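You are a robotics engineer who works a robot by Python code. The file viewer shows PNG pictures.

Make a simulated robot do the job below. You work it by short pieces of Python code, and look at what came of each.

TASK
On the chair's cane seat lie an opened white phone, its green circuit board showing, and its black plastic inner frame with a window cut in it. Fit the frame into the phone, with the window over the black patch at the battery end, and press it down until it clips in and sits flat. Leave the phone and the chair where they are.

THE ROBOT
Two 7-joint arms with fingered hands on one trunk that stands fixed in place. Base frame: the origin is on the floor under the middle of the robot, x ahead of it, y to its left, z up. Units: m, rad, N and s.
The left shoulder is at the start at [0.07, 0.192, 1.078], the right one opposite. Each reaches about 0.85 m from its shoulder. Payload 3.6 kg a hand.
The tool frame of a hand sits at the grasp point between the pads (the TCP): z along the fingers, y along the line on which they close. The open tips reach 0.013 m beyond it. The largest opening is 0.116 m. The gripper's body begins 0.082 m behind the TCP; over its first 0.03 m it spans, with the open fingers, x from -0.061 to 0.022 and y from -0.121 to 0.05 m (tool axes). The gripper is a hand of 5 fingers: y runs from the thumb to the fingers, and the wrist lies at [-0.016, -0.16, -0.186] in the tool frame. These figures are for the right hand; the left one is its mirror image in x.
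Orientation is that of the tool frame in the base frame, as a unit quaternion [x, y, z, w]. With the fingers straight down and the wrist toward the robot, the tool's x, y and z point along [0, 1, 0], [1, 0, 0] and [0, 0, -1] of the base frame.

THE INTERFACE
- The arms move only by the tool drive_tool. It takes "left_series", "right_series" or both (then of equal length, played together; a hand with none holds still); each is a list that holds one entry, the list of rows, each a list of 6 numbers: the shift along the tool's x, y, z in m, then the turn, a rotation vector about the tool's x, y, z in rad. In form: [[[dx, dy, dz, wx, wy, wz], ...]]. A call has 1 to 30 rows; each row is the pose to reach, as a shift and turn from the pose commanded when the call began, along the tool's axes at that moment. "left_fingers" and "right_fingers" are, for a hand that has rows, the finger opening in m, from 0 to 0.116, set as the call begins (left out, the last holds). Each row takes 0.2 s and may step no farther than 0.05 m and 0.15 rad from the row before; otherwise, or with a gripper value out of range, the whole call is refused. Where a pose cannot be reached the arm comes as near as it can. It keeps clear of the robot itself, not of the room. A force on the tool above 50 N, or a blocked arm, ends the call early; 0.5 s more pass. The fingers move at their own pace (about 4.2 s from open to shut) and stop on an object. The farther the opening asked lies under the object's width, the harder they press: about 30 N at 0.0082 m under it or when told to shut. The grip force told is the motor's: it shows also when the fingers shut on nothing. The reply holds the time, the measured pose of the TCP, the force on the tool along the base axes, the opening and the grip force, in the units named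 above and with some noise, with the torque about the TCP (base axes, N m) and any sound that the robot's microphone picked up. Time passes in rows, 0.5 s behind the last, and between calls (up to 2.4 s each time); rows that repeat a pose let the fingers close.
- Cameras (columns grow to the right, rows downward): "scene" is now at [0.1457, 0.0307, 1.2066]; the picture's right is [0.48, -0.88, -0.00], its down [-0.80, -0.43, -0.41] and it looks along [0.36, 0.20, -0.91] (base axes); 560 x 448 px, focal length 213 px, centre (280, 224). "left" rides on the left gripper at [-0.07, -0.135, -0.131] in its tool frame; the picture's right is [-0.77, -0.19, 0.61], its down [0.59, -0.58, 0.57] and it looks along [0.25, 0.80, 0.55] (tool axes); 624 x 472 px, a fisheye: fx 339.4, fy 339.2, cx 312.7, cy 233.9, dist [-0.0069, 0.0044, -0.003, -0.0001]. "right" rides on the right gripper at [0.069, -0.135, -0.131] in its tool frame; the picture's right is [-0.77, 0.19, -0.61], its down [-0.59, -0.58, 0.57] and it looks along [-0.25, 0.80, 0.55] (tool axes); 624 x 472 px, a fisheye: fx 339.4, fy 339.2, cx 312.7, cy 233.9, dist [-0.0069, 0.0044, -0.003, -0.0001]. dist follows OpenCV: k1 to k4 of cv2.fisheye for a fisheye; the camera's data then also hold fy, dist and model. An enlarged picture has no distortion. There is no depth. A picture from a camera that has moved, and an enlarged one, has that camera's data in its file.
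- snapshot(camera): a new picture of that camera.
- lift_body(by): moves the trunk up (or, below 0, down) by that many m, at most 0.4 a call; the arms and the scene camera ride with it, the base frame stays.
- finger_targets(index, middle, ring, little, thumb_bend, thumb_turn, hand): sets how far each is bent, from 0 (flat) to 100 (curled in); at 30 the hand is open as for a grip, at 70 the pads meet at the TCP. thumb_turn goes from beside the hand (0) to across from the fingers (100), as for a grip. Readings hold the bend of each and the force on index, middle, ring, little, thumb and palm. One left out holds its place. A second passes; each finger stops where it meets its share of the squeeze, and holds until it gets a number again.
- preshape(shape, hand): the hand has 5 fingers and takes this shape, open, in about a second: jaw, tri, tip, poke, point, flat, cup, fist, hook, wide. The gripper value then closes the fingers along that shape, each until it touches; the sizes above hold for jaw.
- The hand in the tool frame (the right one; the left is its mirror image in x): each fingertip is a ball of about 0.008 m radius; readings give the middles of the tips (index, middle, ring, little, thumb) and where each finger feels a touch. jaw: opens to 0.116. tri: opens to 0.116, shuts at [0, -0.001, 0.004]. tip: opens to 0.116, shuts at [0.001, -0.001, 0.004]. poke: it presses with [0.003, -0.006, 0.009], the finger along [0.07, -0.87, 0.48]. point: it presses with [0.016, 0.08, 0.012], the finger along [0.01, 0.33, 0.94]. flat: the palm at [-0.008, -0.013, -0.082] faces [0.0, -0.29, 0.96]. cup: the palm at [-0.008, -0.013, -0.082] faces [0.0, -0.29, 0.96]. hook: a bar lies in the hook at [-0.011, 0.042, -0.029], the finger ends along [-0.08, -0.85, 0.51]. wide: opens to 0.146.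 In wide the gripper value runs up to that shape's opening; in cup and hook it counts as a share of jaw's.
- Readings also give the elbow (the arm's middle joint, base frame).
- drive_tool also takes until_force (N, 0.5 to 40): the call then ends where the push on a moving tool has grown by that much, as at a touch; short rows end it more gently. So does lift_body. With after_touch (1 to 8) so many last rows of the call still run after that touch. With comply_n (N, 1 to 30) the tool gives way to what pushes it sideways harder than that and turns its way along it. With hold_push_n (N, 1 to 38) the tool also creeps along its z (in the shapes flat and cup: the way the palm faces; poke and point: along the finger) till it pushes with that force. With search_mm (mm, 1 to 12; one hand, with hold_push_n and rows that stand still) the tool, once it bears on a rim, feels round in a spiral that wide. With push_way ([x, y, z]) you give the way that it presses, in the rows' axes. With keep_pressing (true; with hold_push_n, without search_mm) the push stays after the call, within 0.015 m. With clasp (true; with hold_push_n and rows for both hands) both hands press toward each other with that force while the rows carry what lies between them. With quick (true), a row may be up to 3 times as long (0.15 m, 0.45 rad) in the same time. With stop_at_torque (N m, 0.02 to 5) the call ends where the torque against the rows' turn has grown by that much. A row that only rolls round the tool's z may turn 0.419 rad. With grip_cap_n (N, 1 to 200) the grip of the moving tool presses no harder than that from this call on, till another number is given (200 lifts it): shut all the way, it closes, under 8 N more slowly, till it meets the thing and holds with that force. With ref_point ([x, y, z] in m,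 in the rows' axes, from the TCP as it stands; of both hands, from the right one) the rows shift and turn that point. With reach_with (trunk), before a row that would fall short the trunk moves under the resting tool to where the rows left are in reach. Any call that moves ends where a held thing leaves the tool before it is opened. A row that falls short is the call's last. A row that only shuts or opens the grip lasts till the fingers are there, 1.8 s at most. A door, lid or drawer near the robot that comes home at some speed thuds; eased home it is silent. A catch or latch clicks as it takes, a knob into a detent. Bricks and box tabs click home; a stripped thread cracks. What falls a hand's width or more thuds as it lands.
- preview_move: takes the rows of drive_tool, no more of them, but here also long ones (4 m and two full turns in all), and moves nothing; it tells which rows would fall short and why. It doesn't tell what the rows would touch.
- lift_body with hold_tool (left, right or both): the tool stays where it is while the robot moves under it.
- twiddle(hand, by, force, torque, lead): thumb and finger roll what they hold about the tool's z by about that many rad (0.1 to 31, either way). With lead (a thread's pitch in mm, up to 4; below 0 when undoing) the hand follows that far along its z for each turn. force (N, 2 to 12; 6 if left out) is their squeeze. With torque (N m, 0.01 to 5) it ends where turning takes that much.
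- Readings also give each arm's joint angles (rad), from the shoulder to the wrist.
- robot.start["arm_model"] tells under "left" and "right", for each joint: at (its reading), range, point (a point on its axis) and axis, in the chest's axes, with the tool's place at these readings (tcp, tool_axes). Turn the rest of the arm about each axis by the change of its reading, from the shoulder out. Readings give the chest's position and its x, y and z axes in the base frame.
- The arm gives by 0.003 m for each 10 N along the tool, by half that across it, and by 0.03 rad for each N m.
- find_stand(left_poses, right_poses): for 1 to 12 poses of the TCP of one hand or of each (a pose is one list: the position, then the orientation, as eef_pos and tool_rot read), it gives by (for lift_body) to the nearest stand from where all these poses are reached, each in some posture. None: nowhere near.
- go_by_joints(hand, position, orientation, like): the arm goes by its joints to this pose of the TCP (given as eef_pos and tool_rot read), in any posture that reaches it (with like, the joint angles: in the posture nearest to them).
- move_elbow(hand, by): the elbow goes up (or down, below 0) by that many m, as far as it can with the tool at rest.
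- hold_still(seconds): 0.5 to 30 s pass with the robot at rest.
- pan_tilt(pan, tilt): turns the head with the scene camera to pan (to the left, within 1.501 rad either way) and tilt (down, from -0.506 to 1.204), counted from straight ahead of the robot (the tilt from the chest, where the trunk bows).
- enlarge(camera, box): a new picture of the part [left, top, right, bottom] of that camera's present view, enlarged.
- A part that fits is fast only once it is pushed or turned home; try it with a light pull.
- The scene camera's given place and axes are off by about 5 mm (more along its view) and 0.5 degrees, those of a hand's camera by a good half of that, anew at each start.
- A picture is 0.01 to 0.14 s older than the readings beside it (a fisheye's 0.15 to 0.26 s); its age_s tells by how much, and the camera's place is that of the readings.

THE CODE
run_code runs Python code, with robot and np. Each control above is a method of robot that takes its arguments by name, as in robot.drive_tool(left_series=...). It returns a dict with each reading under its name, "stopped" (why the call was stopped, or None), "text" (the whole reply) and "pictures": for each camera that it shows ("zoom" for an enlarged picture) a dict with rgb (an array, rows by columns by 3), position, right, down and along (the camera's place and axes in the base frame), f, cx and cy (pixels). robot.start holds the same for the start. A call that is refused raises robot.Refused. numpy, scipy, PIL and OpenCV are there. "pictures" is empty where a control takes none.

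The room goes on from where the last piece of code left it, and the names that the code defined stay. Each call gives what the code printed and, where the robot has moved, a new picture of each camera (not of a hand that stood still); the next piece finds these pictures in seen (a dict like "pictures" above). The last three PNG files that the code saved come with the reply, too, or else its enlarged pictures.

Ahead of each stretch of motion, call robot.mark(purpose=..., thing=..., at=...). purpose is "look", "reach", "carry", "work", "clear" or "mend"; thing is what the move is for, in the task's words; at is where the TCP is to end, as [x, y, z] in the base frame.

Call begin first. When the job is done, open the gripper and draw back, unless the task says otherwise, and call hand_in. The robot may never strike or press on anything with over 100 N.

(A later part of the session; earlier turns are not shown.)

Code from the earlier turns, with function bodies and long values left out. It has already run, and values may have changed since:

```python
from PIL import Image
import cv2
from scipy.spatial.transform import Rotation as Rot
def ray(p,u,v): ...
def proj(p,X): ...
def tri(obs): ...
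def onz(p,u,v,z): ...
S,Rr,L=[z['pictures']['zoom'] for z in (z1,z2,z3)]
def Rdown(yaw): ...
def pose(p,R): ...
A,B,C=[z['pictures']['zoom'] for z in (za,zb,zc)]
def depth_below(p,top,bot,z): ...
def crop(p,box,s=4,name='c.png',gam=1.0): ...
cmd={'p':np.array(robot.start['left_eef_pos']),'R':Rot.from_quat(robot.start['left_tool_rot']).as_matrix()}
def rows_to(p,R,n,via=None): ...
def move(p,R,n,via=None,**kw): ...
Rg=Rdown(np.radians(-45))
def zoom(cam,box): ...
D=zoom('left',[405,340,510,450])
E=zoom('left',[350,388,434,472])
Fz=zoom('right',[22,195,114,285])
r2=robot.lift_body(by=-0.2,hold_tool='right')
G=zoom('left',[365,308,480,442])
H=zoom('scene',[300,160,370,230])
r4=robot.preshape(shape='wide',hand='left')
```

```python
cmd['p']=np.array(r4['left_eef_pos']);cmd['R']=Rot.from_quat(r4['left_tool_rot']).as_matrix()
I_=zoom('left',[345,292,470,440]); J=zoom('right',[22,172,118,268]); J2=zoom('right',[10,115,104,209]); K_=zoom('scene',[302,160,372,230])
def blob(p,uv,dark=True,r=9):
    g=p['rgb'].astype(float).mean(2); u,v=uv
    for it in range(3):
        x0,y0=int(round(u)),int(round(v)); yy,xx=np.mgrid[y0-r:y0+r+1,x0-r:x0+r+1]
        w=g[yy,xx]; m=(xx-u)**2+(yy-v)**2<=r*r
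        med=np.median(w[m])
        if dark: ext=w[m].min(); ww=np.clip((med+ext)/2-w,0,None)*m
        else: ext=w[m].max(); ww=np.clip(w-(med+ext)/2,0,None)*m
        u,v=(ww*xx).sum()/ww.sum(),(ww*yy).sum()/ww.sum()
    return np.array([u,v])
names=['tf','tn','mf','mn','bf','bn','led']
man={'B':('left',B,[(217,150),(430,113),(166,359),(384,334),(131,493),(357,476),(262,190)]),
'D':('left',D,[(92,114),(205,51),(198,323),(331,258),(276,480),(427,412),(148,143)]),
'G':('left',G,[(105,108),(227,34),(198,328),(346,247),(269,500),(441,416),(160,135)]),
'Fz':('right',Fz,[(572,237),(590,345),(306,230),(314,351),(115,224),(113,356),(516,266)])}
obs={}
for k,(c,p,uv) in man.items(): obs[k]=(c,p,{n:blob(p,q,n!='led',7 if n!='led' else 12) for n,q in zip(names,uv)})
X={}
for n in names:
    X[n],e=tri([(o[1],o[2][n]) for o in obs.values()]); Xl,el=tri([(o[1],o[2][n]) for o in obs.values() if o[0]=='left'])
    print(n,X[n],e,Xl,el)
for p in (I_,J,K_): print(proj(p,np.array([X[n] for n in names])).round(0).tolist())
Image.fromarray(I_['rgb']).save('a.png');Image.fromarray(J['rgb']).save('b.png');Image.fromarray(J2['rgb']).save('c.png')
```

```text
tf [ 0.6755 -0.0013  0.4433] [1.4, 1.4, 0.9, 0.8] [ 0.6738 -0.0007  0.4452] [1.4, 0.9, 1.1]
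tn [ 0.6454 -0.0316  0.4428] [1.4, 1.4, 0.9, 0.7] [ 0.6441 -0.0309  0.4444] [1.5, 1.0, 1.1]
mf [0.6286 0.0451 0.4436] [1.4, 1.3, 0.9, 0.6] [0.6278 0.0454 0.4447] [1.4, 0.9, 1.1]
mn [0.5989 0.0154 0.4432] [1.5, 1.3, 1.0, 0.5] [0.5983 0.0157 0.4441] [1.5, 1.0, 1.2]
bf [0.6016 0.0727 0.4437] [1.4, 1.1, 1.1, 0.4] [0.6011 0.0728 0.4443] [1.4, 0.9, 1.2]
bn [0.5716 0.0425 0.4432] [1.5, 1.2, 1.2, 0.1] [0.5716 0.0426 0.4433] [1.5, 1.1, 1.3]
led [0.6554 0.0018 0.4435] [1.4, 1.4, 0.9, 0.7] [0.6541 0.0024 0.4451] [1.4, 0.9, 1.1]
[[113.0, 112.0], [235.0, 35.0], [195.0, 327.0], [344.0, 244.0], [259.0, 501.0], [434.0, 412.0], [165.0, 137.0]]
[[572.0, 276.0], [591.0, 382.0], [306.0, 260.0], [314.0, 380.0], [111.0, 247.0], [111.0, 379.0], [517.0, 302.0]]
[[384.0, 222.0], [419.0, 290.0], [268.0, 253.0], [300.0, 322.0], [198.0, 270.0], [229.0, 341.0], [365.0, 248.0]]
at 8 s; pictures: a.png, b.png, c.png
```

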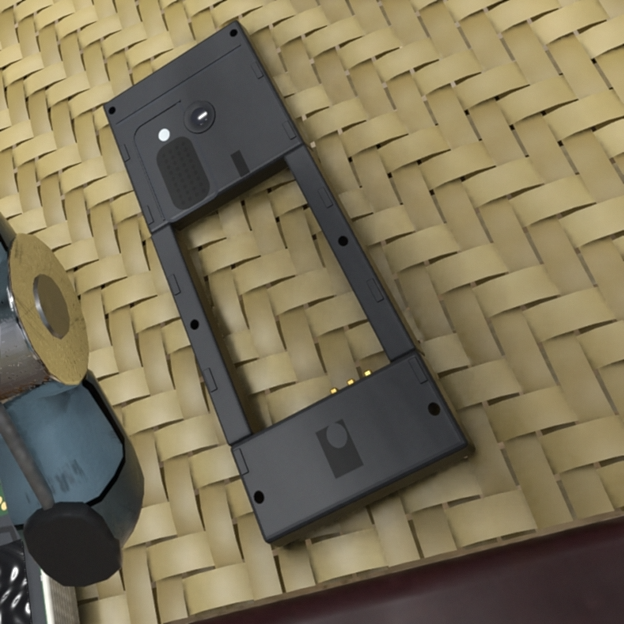

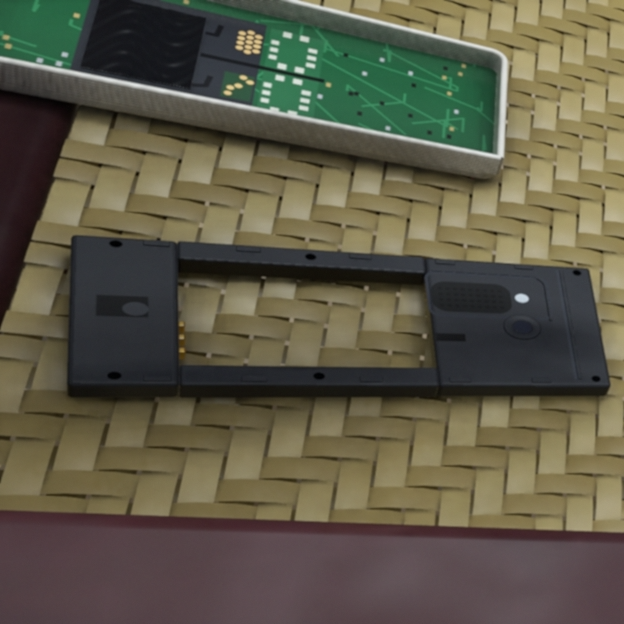

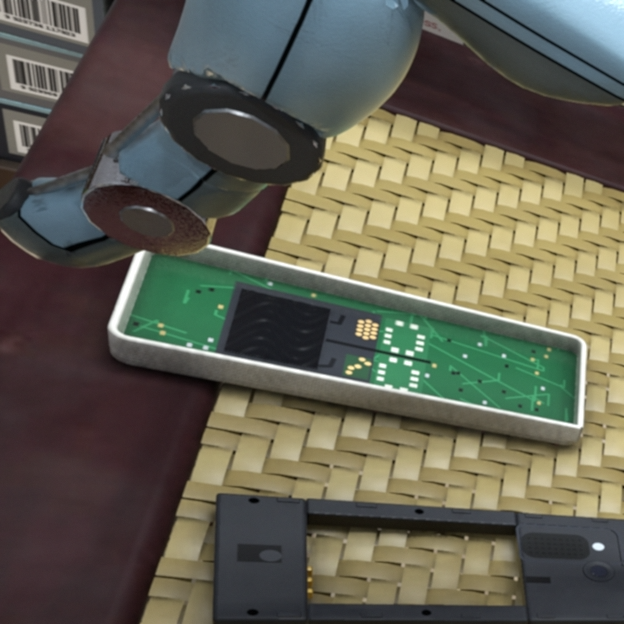

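```python
from scipy.optimize import least_squares
man2={'I':('left',I_,[(112,110),(233,33),(194,324),(343,241),(259,497),(434,409),(164,135)]),
'J':('right',J,[(577,272),(596,379),(311,257),(319,376),(116,243),(114,375),(521,298)]),
'H':('scene',H,[(399,231),(432,296),(288,260),(320,326),(224,277),(254,345),(381,256)]),
'S':('scene',S,[(412,232),(445,297),(301,263),(331,328),(236,279),(265,347),(393,257)])}
for k,(c,p,uv) in man2.items(): obs[k]=(c,p,{n:blob(p,q,n!='led',(7 if n!='led' else 12) if c!='scene' else (4 if n!='led' else 7)) for n,q in zip(names,uv)})
def corr(p,d):
    M=np.stack([p['right'],p['down'],p['along']],1)
    U,_,Vt=np.linalg.svd(M);M=U@Vt
    M2=M@Rot.from_rotvec(d[3:]).as_matrix()
    q=dict(p);q['position']=p['position']+M@d[:3];q['right'],q['down'],q['along']=M2.T
    return q
cams=['left','right','scene']
def BA(obs,X0):
    keys=list(obs); nm=list(X0)
    def unpack(x):
        return {c:x[6*i:6*i+6] for i,c in enumerate(cams)},{k:x[18+6*i:24+6*i] for i,k in enumerate(keys)},dict(zip(nm,x[18+6*len(keys):].reshape(-1,3)))
    def res(x):
        cal,vw,XX=unpack(x);r=[]
        for c in cams:
            s=1 if c=='scene' else .55
            r+=list(cal[c][:3]/(0.004*s))+list(cal[c][3:]/(0.007*s))
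        for k in keys:
            c,p,f=obs[k]; r+=list(vw[k][:3]/0.0003)+list(vw[k][3:]/0.0006)
            q=corr(p,cal[c]+vw[k]); ns=list(f)
            r+=list(((proj(q,np.array([XX[n] for n in ns]))-np.array([f[n] for n in ns]))/0.6).ravel())
        for n in ('tn','bf','bn'): r.append((XX[n][2]-XX['tf'][2])/0.0001)
        return np.array(r)
    x0=np.r_[np.zeros(18+6*len(keys)),np.array([X0[n] for n in nm]).ravel()]
    s=least_squares(res,x0,x_scale=0.001)
    sd=np.sqrt(np.diag(np.linalg.inv(s.jac.T@s.jac)))
    print('cost',2*s.cost,len(s.fun)-len(x0))
    return unpack(s.x),unpack(sd)
(cal,vw,XX),(scal,_,sX)=BA(obs,X)
for c in cams: print(c,cal[c],scal[c])
for k in vw: print(k,vw[k])
for n in names: print(n,XX[n],sX[n])
```

```text
cost 57.669070023561865 94
left [ 0.0007 -0.0023 -0.001   0.0012 -0.0032  0.0003] [0.0013 0.0014 0.0012 0.0021 0.002  0.0018]
right [-0.0005  0.0007  0.0018  0.0016 -0.0007  0.0001] [0.0014 0.0014 0.0013 0.0025 0.0027 0.0024]
scene [ 0.0018 -0.002  -0.0003 -0.0013 -0.0088  0.0051] [0.0025 0.0026 0.0025 0.0034 0.0032 0.0028]
B [ 0.0001  0.0001  0.0001 -0.0005 -0.0001 -0.    ]
D [-0.0001 -0.0006  0.0003  0.0009 -0.0004 -0.0004]
G [ 0.0004 -0.0001 -0.0003 -0.0001  0.0002 -0.0004]
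Fz [ 0.0001 -0.0002  0.0001  0.0003  0.0002  0.0002]
I [-0.0003  0.0005 -0.0001 -0.0003  0.0002  0.0008]
J [-0.0001  0.0002 -0.0001 -0.0003 -0.0002 -0.0002]
H [ 0.0001 -0.0001 -0.      0.0002  0.0003 -0.    ]
S [-0.0001  0.0001  0.     -0.0002 -0.0004  0.    ]
tf [ 0.6751 -0.0027  0.4461] [0.0016 0.0012 0.002 ]
tn [ 0.6448 -0.0328  0.4461] [0.0015 0.0012 0.002 ]
mf [0.6285 0.0435 0.4462] [0.0015 0.0012 0.002 ]
mn [0.5988 0.0138 0.446 ] [0.0014 0.0011 0.002 ]
bf [0.6015 0.071  0.4461] [0.0014 0.0012 0.002 ]
bn [0.5715 0.0407 0.4461] [0.0013 0.0011 0.002 ]
led [0.655  0.0004 0.4464] [0.0016 0.0012 0.0021]
at 8 s; pictures: none, as the robot has not moved
```

```python
def rect(p,o,ex,ey,xr,yr,res=0.00015,gam=1):
    xs=np.arange(xr[0],xr[1],res);ys=np.arange(yr[1],yr[0],-res)
    gx,gy=np.meshgrid(xs,ys);P=o+gx[...,None]*ex+gy[...,None]*ey
    uv=proj(p,P.reshape(-1,3)).reshape(*gx.shape,2).astype(np.float32)
    im=cv2.remap(p['rgb'],uv[...,0],uv[...,1],cv2.INTER_CUBIC)
    return (255*(im/255.)**gam).astype(np.uint8)
def cv(k): c,p,f=obs[k]; return corr(p,cal[c]+vw[k])
fu=(XX['tf']+XX['tn']-XX['bf']-XX['bn']);fu[2]=0;fu/=np.linalg.norm(fu);fv=np.cross([0,0,1],fu)
fo=(XX['tf']+XX['tn']+XX['bf']+XX['bn'])/4
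print(fo,np.degrees(np.arctan2(fu[1],fu[0])))
ims=[rect(cv(k),fo,fu,fv,(-0.075,0.075),(-0.036,0.036),gam=0.7) for k in ('I','D','Fz')]
Image.fromarray(np.vstack(ims)).save('a.png')
# phone
pa=np.radians(-51.7);pu=np.array([np.cos(pa),np.sin(pa),0]);pv=np.cross([0,0,1],pu);po=np.array([0.675,0.101,0.4528])
vs=[corr(A,cal['left']+vw['B']),corr(E,cal['left']+vw['D']),corr(C,cal['right'])]
ims=[rect(v,po,pu,pv,(-0.075,0.075),(-0.036,0.036)) for v in vs]
Image.fromarray(np.vstack(ims)).save('b.png')
```

```text
[0.6232 0.019  0.4461] -45.04532921823607
at 8 s; pictures: a.png, b.png
```

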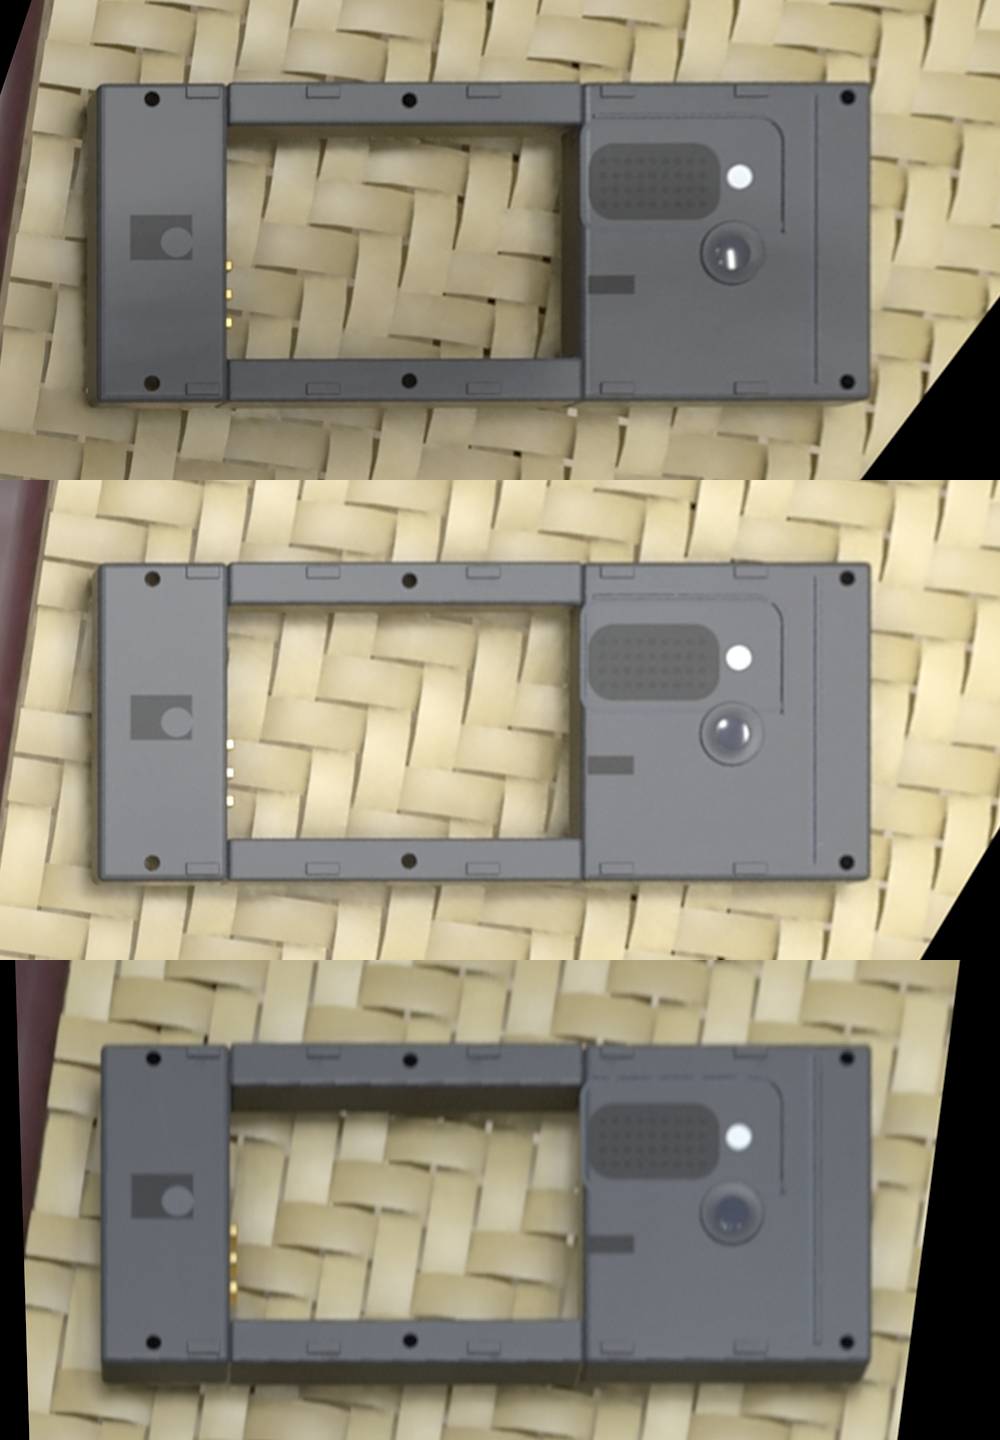

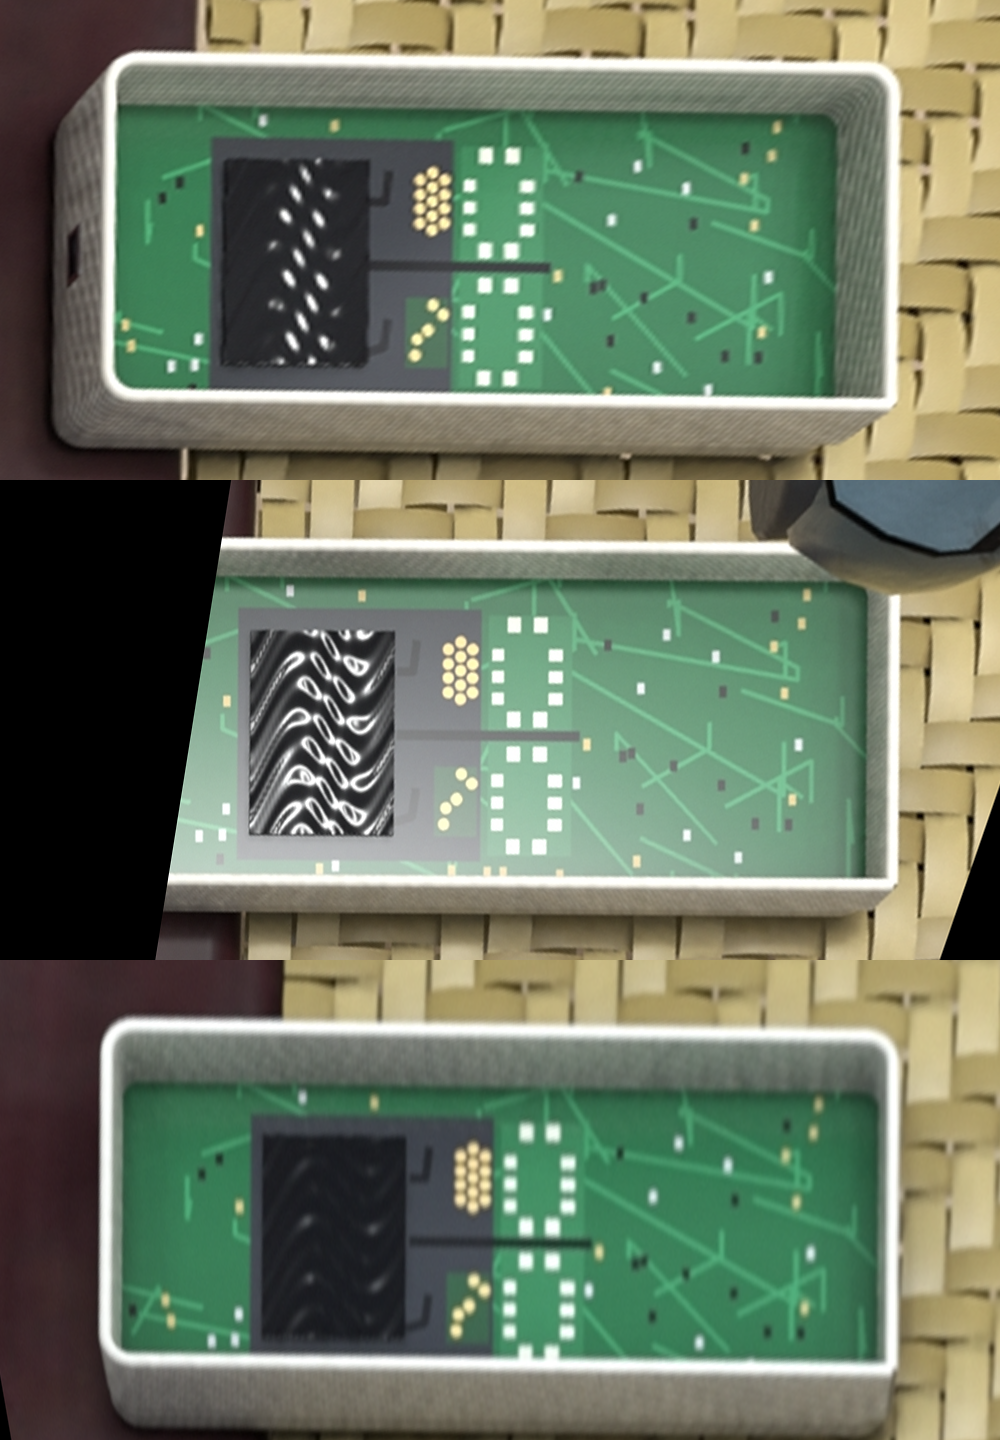

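```python
Fc=fo-0.0023*fu
Floc={n:np.array([(XX[n]-Fc)@fu,(XX[n]-Fc)@fv,(XX[n]-Fc)[2]]) for n in names}
pg=Fc+0.0015*Rg[:,0]
def brief(r):
    for l in r['text'].split('\n'):
        if not l.startswith(('right_','chest axes','head','trunk travel')): print(l)
r5=move([pg[0],pg[1],0.459],Rg,9,left_fingers=0.130)
brief(r5)
Z1=zoom('right',[0,140,150,275]); Z2=zoom('left',[270,190,420,450]);Z3=zoom('scene',[302,160,382,235])
```

```text
time_s: 10.4
left_eef_pos: [0.6235, 0.0222, 0.4589]
left_tool_rot: [0.924, 0.383, 0.002, -0.001]
left_force: [0.8, 0.5, -0.4]
left_wrist_torque: [-0.02, 0.02, 0.0]
left_width: 0.1297
left_gripper_force: 0.1
left_shape: wide
left_bend: [27.0, 27.0, 26.0, 24.0, 37.0, 97.0]
left_finger forces: [0.0, 0.0, 0.1, 0.1, 0.0, 0.1]
left_fingertips: [[-0.0094, 0.0722, 0.0014], [0.0097, 0.0729, 0.0008], [0.028, 0.0728, -0.0041], [0.044, 0.0723, -0.0251], [-0.0009, -0.0743, 0.0002]]
left_joint angles: [0.726, 0.539, -0.553, 1.545, 0.742, -0.73, -0.183]
left_elbow: [0.279, 0.3116, 0.6746]
left joints allow a turn about the tool's z of: [0.873, -1.222]
chest position: [0.1156, 0.0015, 0.9369]
at 10 s; pictures: scene, left, 052_zoom.png, 053_zoom.png, 054_zoom.png
```

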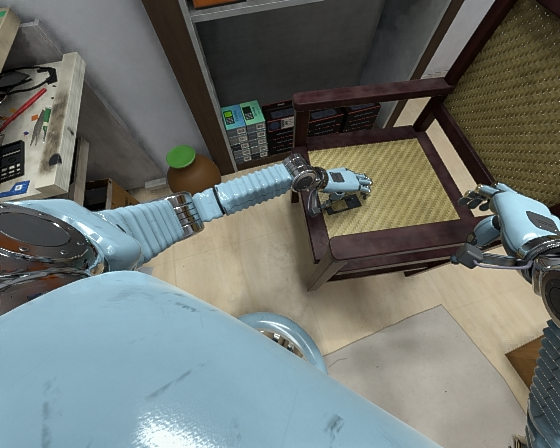

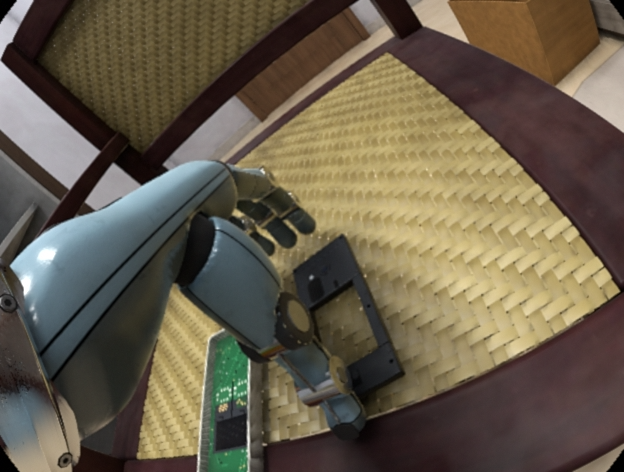

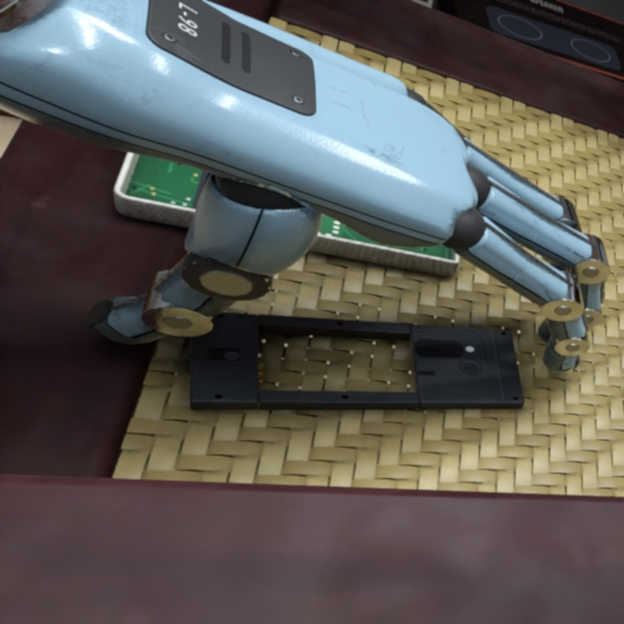

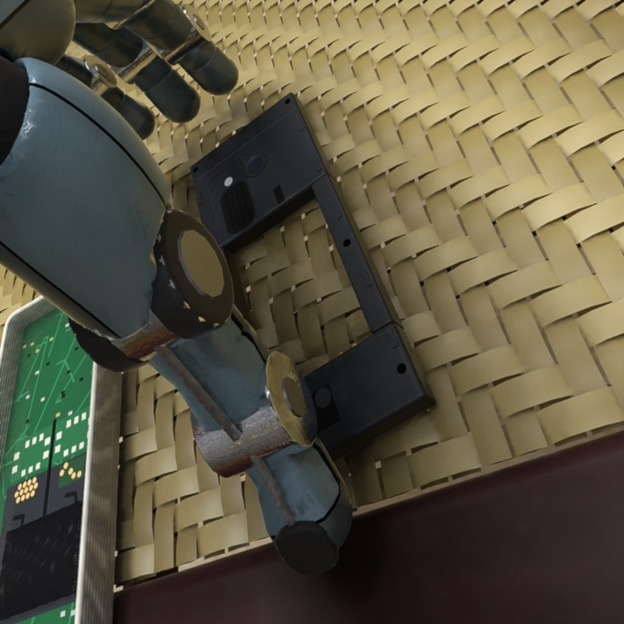

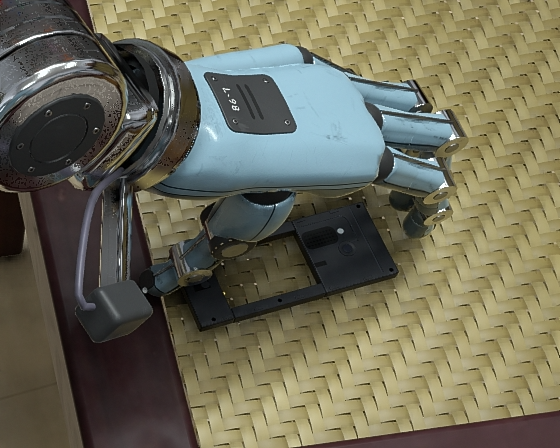

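```python
def toolT(r): return np.array(r['left_eef_pos']),Rot.from_quat(r['left_tool_rot']).as_matrix()
def tipsW(r):
    p,R=toolT(r);return p+np.array(r['left_fingertips'])@R.T
def overlay(p,cam,r,name,gam=0.7):
    q=corr(p,cal[cam]);im=(255*(p['rgb']/255.)**gam).astype(np.uint8).copy()
    for t in tipsW(r):
        d=t-q['position'];d/=np.linalg.norm(d);a=np.cross(d,[0,0,1]);a/=np.linalg.norm(a);b=np.cross(d,a)
        th=np.linspace(0,2*np.pi,40);uv=proj(q,t+0.008*(np.outer(np.cos(th),a)+np.outer(np.sin(th),b)))
        cv2.polylines(im,[np.round(uv).astype(np.int32)],True,(255,0,0),1)
    Image.fromarray(im).save(name)
Z4=zoom('right',[0,175,70,245])
overlay(Z4,'right',r5,'a.png');overlay(Z2,'left',r5,'b.png')
def sideview(p,r,name,x=0.0,yr=(-0.11,0.1),zr=(-0.035,0.08)):
    tp,R=toolT(r);q=corr(p,cal['right']);res=0.0002
    im=rect(q,tp+x*R[:,0],R[:,1],-R[:,2],yr,zr,res,0.7).copy()
    for yy in np.arange(-0.1,0.101,0.01):
        u=int((yy-yr[0])/res);cv2.line(im,(u,0),(u,8),(255,255,0),1)
    v=int(zr[1]/res);cv2.line(im,(0,v),(im.shape[1],v),(255,255,0),1)
    Image.fromarray(im).save(name)
sideview(Z1,r5,'c.png')
```

```text
at 10 s; pictures: a.png, b.png, c.png
```

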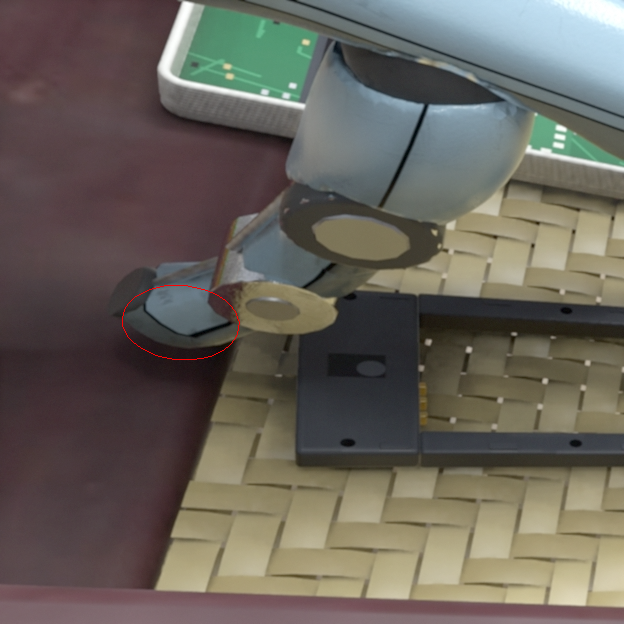

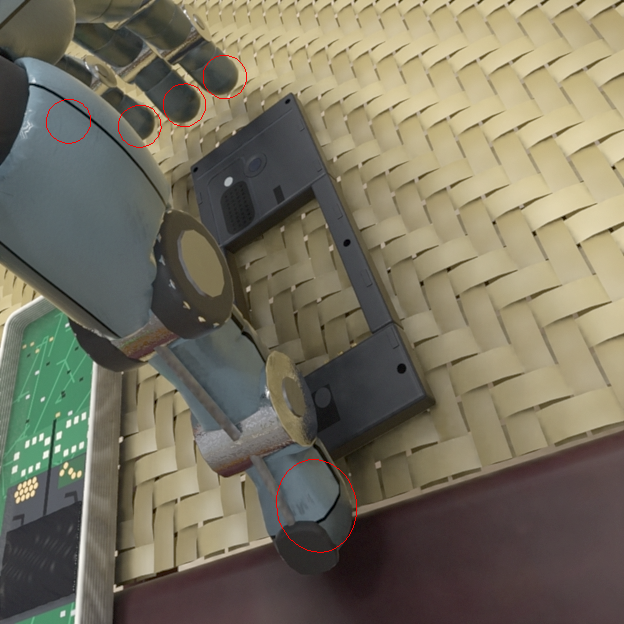

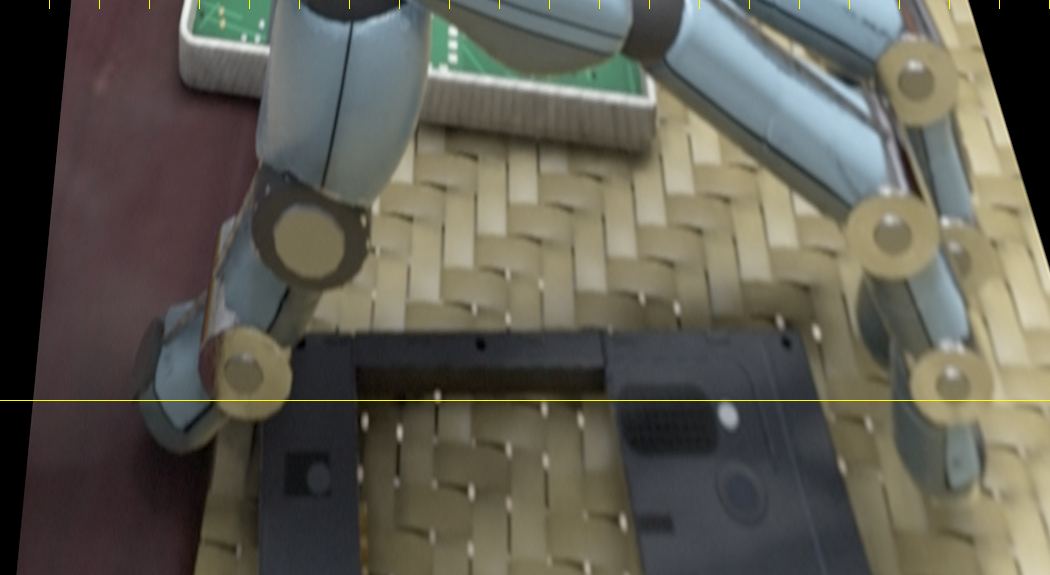

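```python
pg=Fc+0.0015*Rg[:,0]+0.0363*fu
robot.mark(purpose='reach',thing='black plastic inner frame',at=[float(pg[0]),float(pg[1]),0.459])
p0=cmd['p'].copy();p1=np.array([pg[0],pg[1],0.470])
def via(s):
    q=p0+(p1-p0)*s; q[2]=p0[2]+(p1[2]-p0[2])*(1-(1-s)**4); return q
r6=move(p1,Rg,10,via=via,left_fingers=0.058)
brief(r6)
Z1=zoom('right',[20,160,140,275]); Z2=zoom('left',[290,240,430,460])
overlay(Z1,'right',r6,'a.png');overlay(Z2,'left',r6,'b.png');sideview(Z1,r6,'c.png',yr=(-0.1,0.07))
```

```text
time_s: 12.7
left_eef_pos: [0.6488, -0.0056, 0.4708]
left_tool_rot: [0.924, 0.383, 0.003, -0.001]
left_force: [0.2, 0.1, 0.2]
left_wrist_torque: [-0.02, 0.01, 0.01]
left_width: 0.0564
left_gripper_force: 0.1
left_shape: wide
left_bend: [50.0, 50.0, 50.0, 50.0, 51.0, 100.0]
left_finger forces: [0.0, 0.0, 0.0, 0.0, 0.0, 0.1]
left_fingertips: [[-0.0078, 0.0362, 0.0048], [0.0101, 0.0356, 0.0046], [0.0275, 0.0381, 0.0008], [0.0438, 0.0412, -0.0162], [0.0004, -0.037, 0.005]]
left_joint angles: [0.82, 0.476, -0.564, 1.459, 0.724, -0.754, -0.168]
left_elbow: [0.3068, 0.2836, 0.6783]
left joints allow a turn about the tool's z of: [0.873, -1.396]
chest position: [0.1157, 0.0014, 0.9369]
at 13 s; pictures: scene, left, a.png, b.png, c.png
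```

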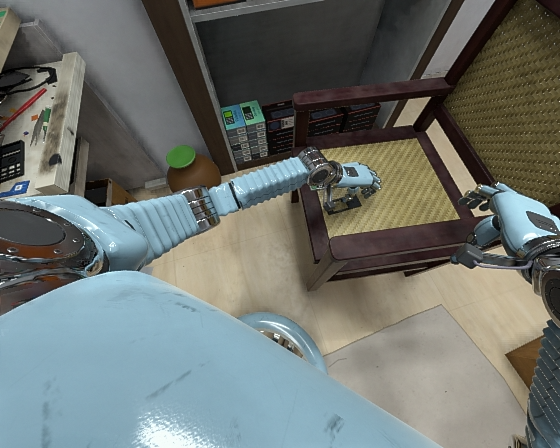

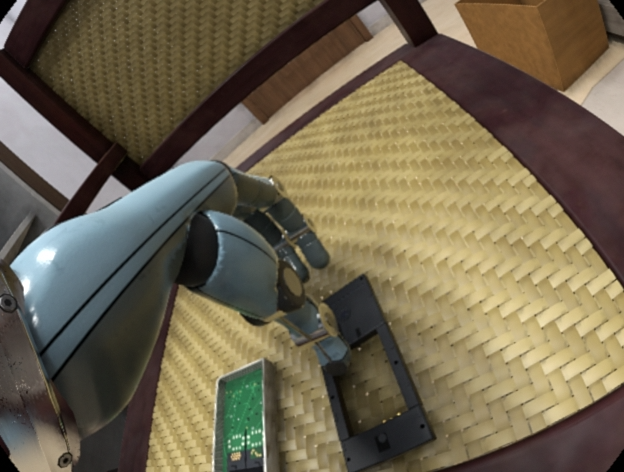

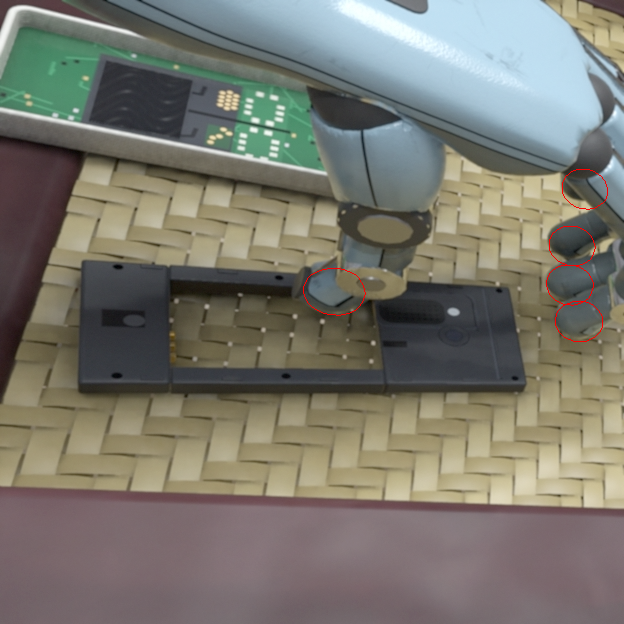

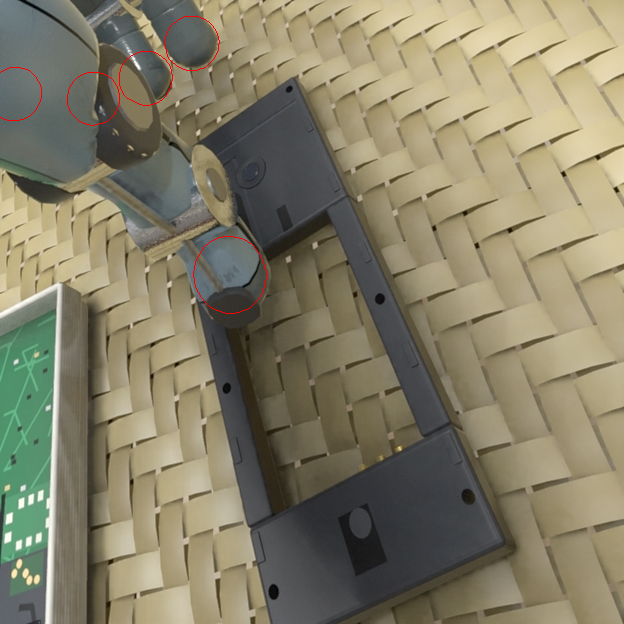

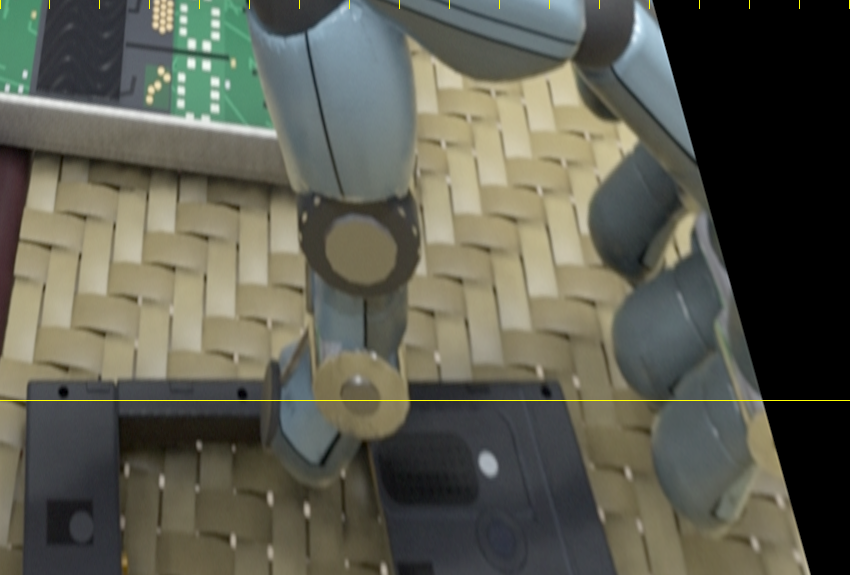

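```python
f={n:blob(Z2,q,True,r) for n,q,r in [('tn',(290,89),7),('mn',(379,299),10),('mf',(227,388),8),('bf',(273,592),12),('bn',(468,496),12)]}
print(f)
obs['Z2']=('left',Z2,{k:v for k,v in f.items()})
obs['Z1']=('right',Z1,{n:blob(Z1,q,n!='led',6 if n!='led' else 10) for n,q in zip(names,[(499,290),(515,378),(279,277),(286,376),(118,266),(117,375),(453,312)])})
(cal,vw,XX),(scal,_,sX)=BA(obs,XX)
for c in cams: print(c,cal[c],scal[c])
for k in vw: print(k,vw[k])
fo=(XX['tf']+XX['tn']+XX['bf']+XX['bn'])/4;Fc=fo-0.0023*fu;print(Fc,sX['mn'])
tp,R=toolT(r6)
for a in (0.0145,0.058): print(R.T@(Fc+a*fu-tp))
```

```text
{'tn': array([288.7974,  88.6848]), 'mn': array([379.5096, 298.4588]), 'mf': array([226.3504, 387.773 ]), 'bf': array([273.2436, 591.4619]), 'bn': array([467.127, 495.772])}
cost 77.45776774274138 118
left [ 0.0007 -0.0024 -0.0007  0.0026 -0.0008 -0.0006] [0.0012 0.0013 0.0012 0.0019 0.0017 0.0017]
right [-0.0002  0.0012  0.0017  0.0002 -0.0006  0.0007] [0.0014 0.0014 0.0012 0.0024 0.0026 0.0023]
scene [ 0.0025 -0.002   0.0004 -0.0018 -0.0084  0.0065] [0.0024 0.0026 0.0024 0.0034 0.0032 0.0028]
B [ 0.0001  0.0001  0.0002 -0.0007 -0.      0.0003]
D [-0.0001 -0.0007  0.0003  0.001  -0.0004 -0.0005]
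G [ 0.0005 -0.0004 -0.0004  0.0002  0.0003 -0.0005]
Fz [ 0.0001 -0.0002  0.0001  0.0004  0.0003  0.0002]
I [-0.0002  0.0002 -0.0003  0.0001  0.0003  0.0007]
J [-0.0001  0.0001 -0.0001 -0.0002 -0.0002 -0.0001]
H [ 0.0001 -0.0001 -0.      0.0002  0.0003  0.    ]
S [-0.0001  0.0001  0.     -0.0002 -0.0004  0.    ]
Z2 [-0.0003  0.0006  0.0001 -0.0006 -0.0003  0.0001]
Z1 [-0.0001  0.0001 -0.     -0.0002 -0.0001 -0.0001]
[0.6205 0.0196 0.4471] [0.0011 0.0011 0.0017]
[-0.0023 -0.0233  0.0237]
[-0.0024  0.0202  0.0237]
at 13 s; pictures: none, as the robot has not moved
```

```python
def path(ps,R=None,**kw):
    p0,R0=cmd['p'],cmd['R'];R=R0 if R is None else R
    rv=Rot.from_matrix(R0.T@R).as_rotvec();n=len(ps)
    rows=[[float(a) for a in list(R0.T@(np.array(q)-p0))+list(rv*min(1,(i+1)/min(n,3)))] for i,q in enumerate(ps)]
    r=robot.drive_tool(left_series=[rows],**kw)
    if r['stopped']: cmd['p'],cmd['R']=toolT(r)
    else: cmd['p'],cmd['R']=np.array(ps[-1],float),R
    return r
xy=(cmd['p']-0.001*Rg[:,1]-0.001*Rg[:,0])[:2]
robot.mark(purpose='reach',thing='black plastic inner frame',at=[float(xy[0]),float(xy[1]),0.453])
zs_=[0.467,0.463,0.4595,0.4575]+list(np.arange(0.4565,0.446,-0.0007))
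r7=path([[xy[0],xy[1],z] for z in zs_],until_force=2.0)
brief(r7);print(r7['stopped'])
```

```text
time_s: 16.0
left_eef_pos: [0.6482, -0.0043, 0.4528]
left_tool_rot: [0.924, 0.383, 0.002, 0.0]
left_force: [0.8, 0.1, 0.5]
left_wrist_torque: [-0.05, -0.02, 0.02]
left_width: 0.0559
left_gripper_force: 0.1
left_shape: wide
left_bend: [50.0, 50.0, 50.0, 50.0, 51.0, 100.0]
left_finger forces: [0.9, 0.0, 0.0, 0.0, 0.1, 0.1]
left_fingertips: [[-0.0095, 0.0369, 0.0047], [0.0101, 0.0356, 0.0046], [0.0275, 0.0381, 0.0008], [0.0438, 0.0412, -0.0162], [0.0004, -0.037, 0.005]]
left_touch: [[-0.0124, 0.036, 0.0133], -, -, -, -]
left_joint angles: [0.813, 0.463, -0.576, 1.405, 0.737, -0.702, -0.201]
left_elbow: [0.3078, 0.2838, 0.6748]
left joints allow a turn about the tool's z of: [0.698, -1.222]
chest position: [0.1156, 0.0015, 0.9369]
stopped in row 14 (left hand): the force on the tool changed by as much as was asked; the commanded pose now lies on the row's line, as far along as the tool got
stopped in row 14 (left hand): the force on the tool changed by as much as was asked; the commanded pose now lies on the row's line, as far along as the tool got
at 16 s; pictures: scene, left
```

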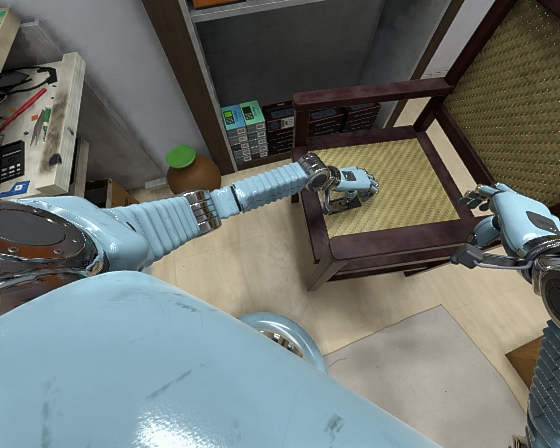

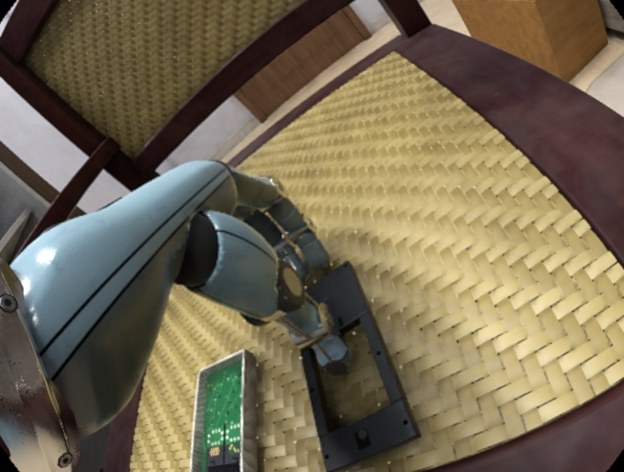

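```python
cmd['p']=np.array([xy[0],xy[1],0.4528]);cmd['R']=Rg
r8=path([cmd['p']]*6,left_fingers=0.036,grip_cap_n=6)
brief(r8)
Z1=zoom('right',[20,165,135,275]); Z2=zoom('left',[285,235,430,465])
overlay(Z1,'right',r8,'a.png');overlay(Z2,'left',r8,'b.png')
```

```text
time_s: 18.1
left_eef_pos: [0.6477, -0.0038, 0.4531]
left_tool_rot: [0.924, 0.383, 0.002, 0.0]
left_force: [-0.7, -0.5, 2.2]
left_mean force: [0.17, 0.03, 1.03]
left_wrist_torque: [-0.03, -0.02, 0.01]
left_width: 0.0391
left_gripper_force: 6.1
left_shape: wide
left_bend: [58.0, 57.0, 60.0, 61.0, 55.0, 100.0]
left_finger forces: [2.7, 1.6, 0.5, 0.0, 4.0, 0.1]
left_fingertips: [[-0.0085, 0.0253, 0.0052], [0.01, 0.0263, 0.0048], [0.0269, 0.0233, -0.0005], [0.0441, 0.0241, -0.0164], [0.0, -0.0296, 0.0052]]
left_touch: [[-0.0092, 0.0199, 0.0063], [0.01, 0.0204, 0.0071], [0.0229, 0.0199, 0.0073], -, [0.0002, -0.023, 0.0073]]
left_joint angles: [0.812, 0.464, -0.576, 1.408, 0.735, -0.703, -0.201]
left_elbow: [0.3078, 0.2838, 0.6748]
left joints allow a turn about the tool's z of: [0.698, -1.222]
chest position: [0.1156, 0.0015, 0.9369]
at 18 s; pictures: scene, left, a.png, b.png
```

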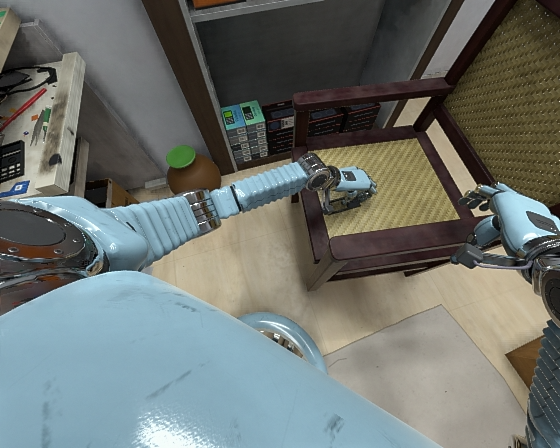

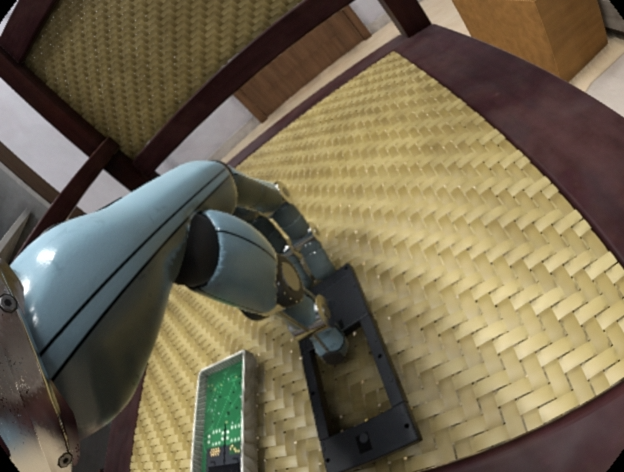

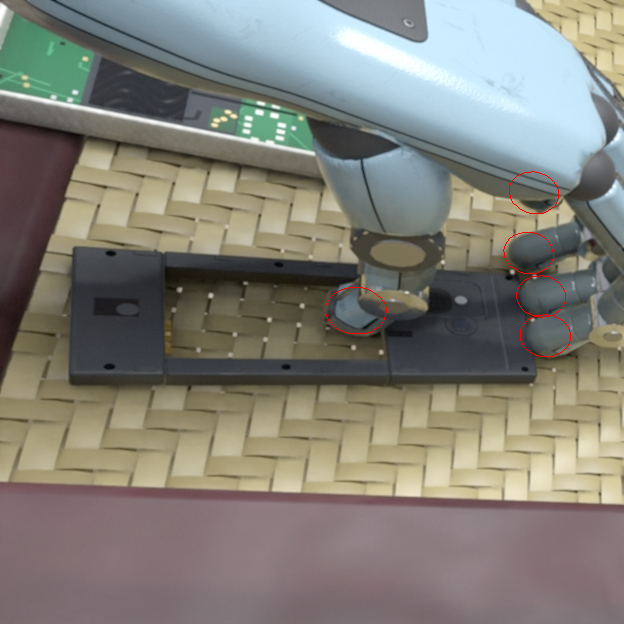

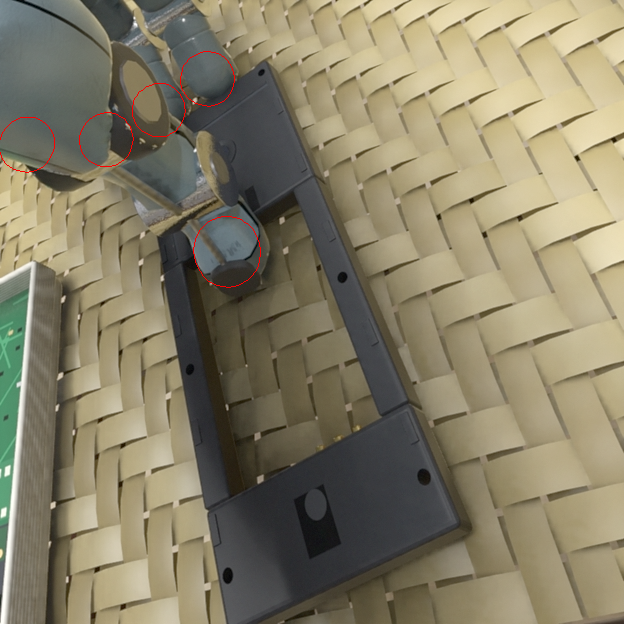

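```python
G8=(Z1,Z2)
robot.mark(purpose='carry',thing='black plastic inner frame',at=[0.698,0.071,0.462])
p0=cmd['p'].copy();p1=p0+np.array([0.003,0.005,0.027])
def via(s):
    q=p0+(p1-p0)*s*s; q[2]=p0[2]+(p1[2]-p0[2])*s; return q
r9=move(p1,Rg,6,via=via)
brief(r9)
Z1=zoom('right',[20,150,135,260]); Z2=zoom('left',[285,235,430,465]);Z3=zoom('left',[180,345,300,470])
G9=(Z1,Z2,Z3)
```

```text
time_s: 19.3
left_eef_pos: [0.6485, -0.0008, 0.4776]
left_tool_rot: [0.924, 0.383, 0.003, 0.0]
left_force: [0.8, 0.4, -0.3]
left_wrist_torque: [-0.01, 0.0, -0.02]
left_width: 0.0376
left_gripper_force: 0.1
left_shape: wide
left_bend: [58.0, 58.0, 58.0, 57.0, 56.0, 100.0]
left_finger forces: [0.0, 0.0, 0.1, 0.0, 0.0, 0.0]
left_fingertips: [[-0.0081, 0.0257, 0.0047], [0.0102, 0.025, 0.0046], [0.0269, 0.0259, -0.0004], [0.0441, 0.0285, -0.0157], [-0.0004, -0.0256, 0.0051]]
left_joint angles: [0.817, 0.494, -0.555, 1.487, 0.731, -0.771, -0.161]
left_elbow: [0.3092, 0.2898, 0.6799]
left joints allow a turn about the tool's z of: [0.873, -1.571]
chest position: [0.1156, 0.0015, 0.9369]
stopped in row 6 (left hand): the held thing left the tool; the commanded pose is now the measured one
at 19 s; pictures: scene, left, 068_zoom.png, 069_zoom.png, 070_zoom.png
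```

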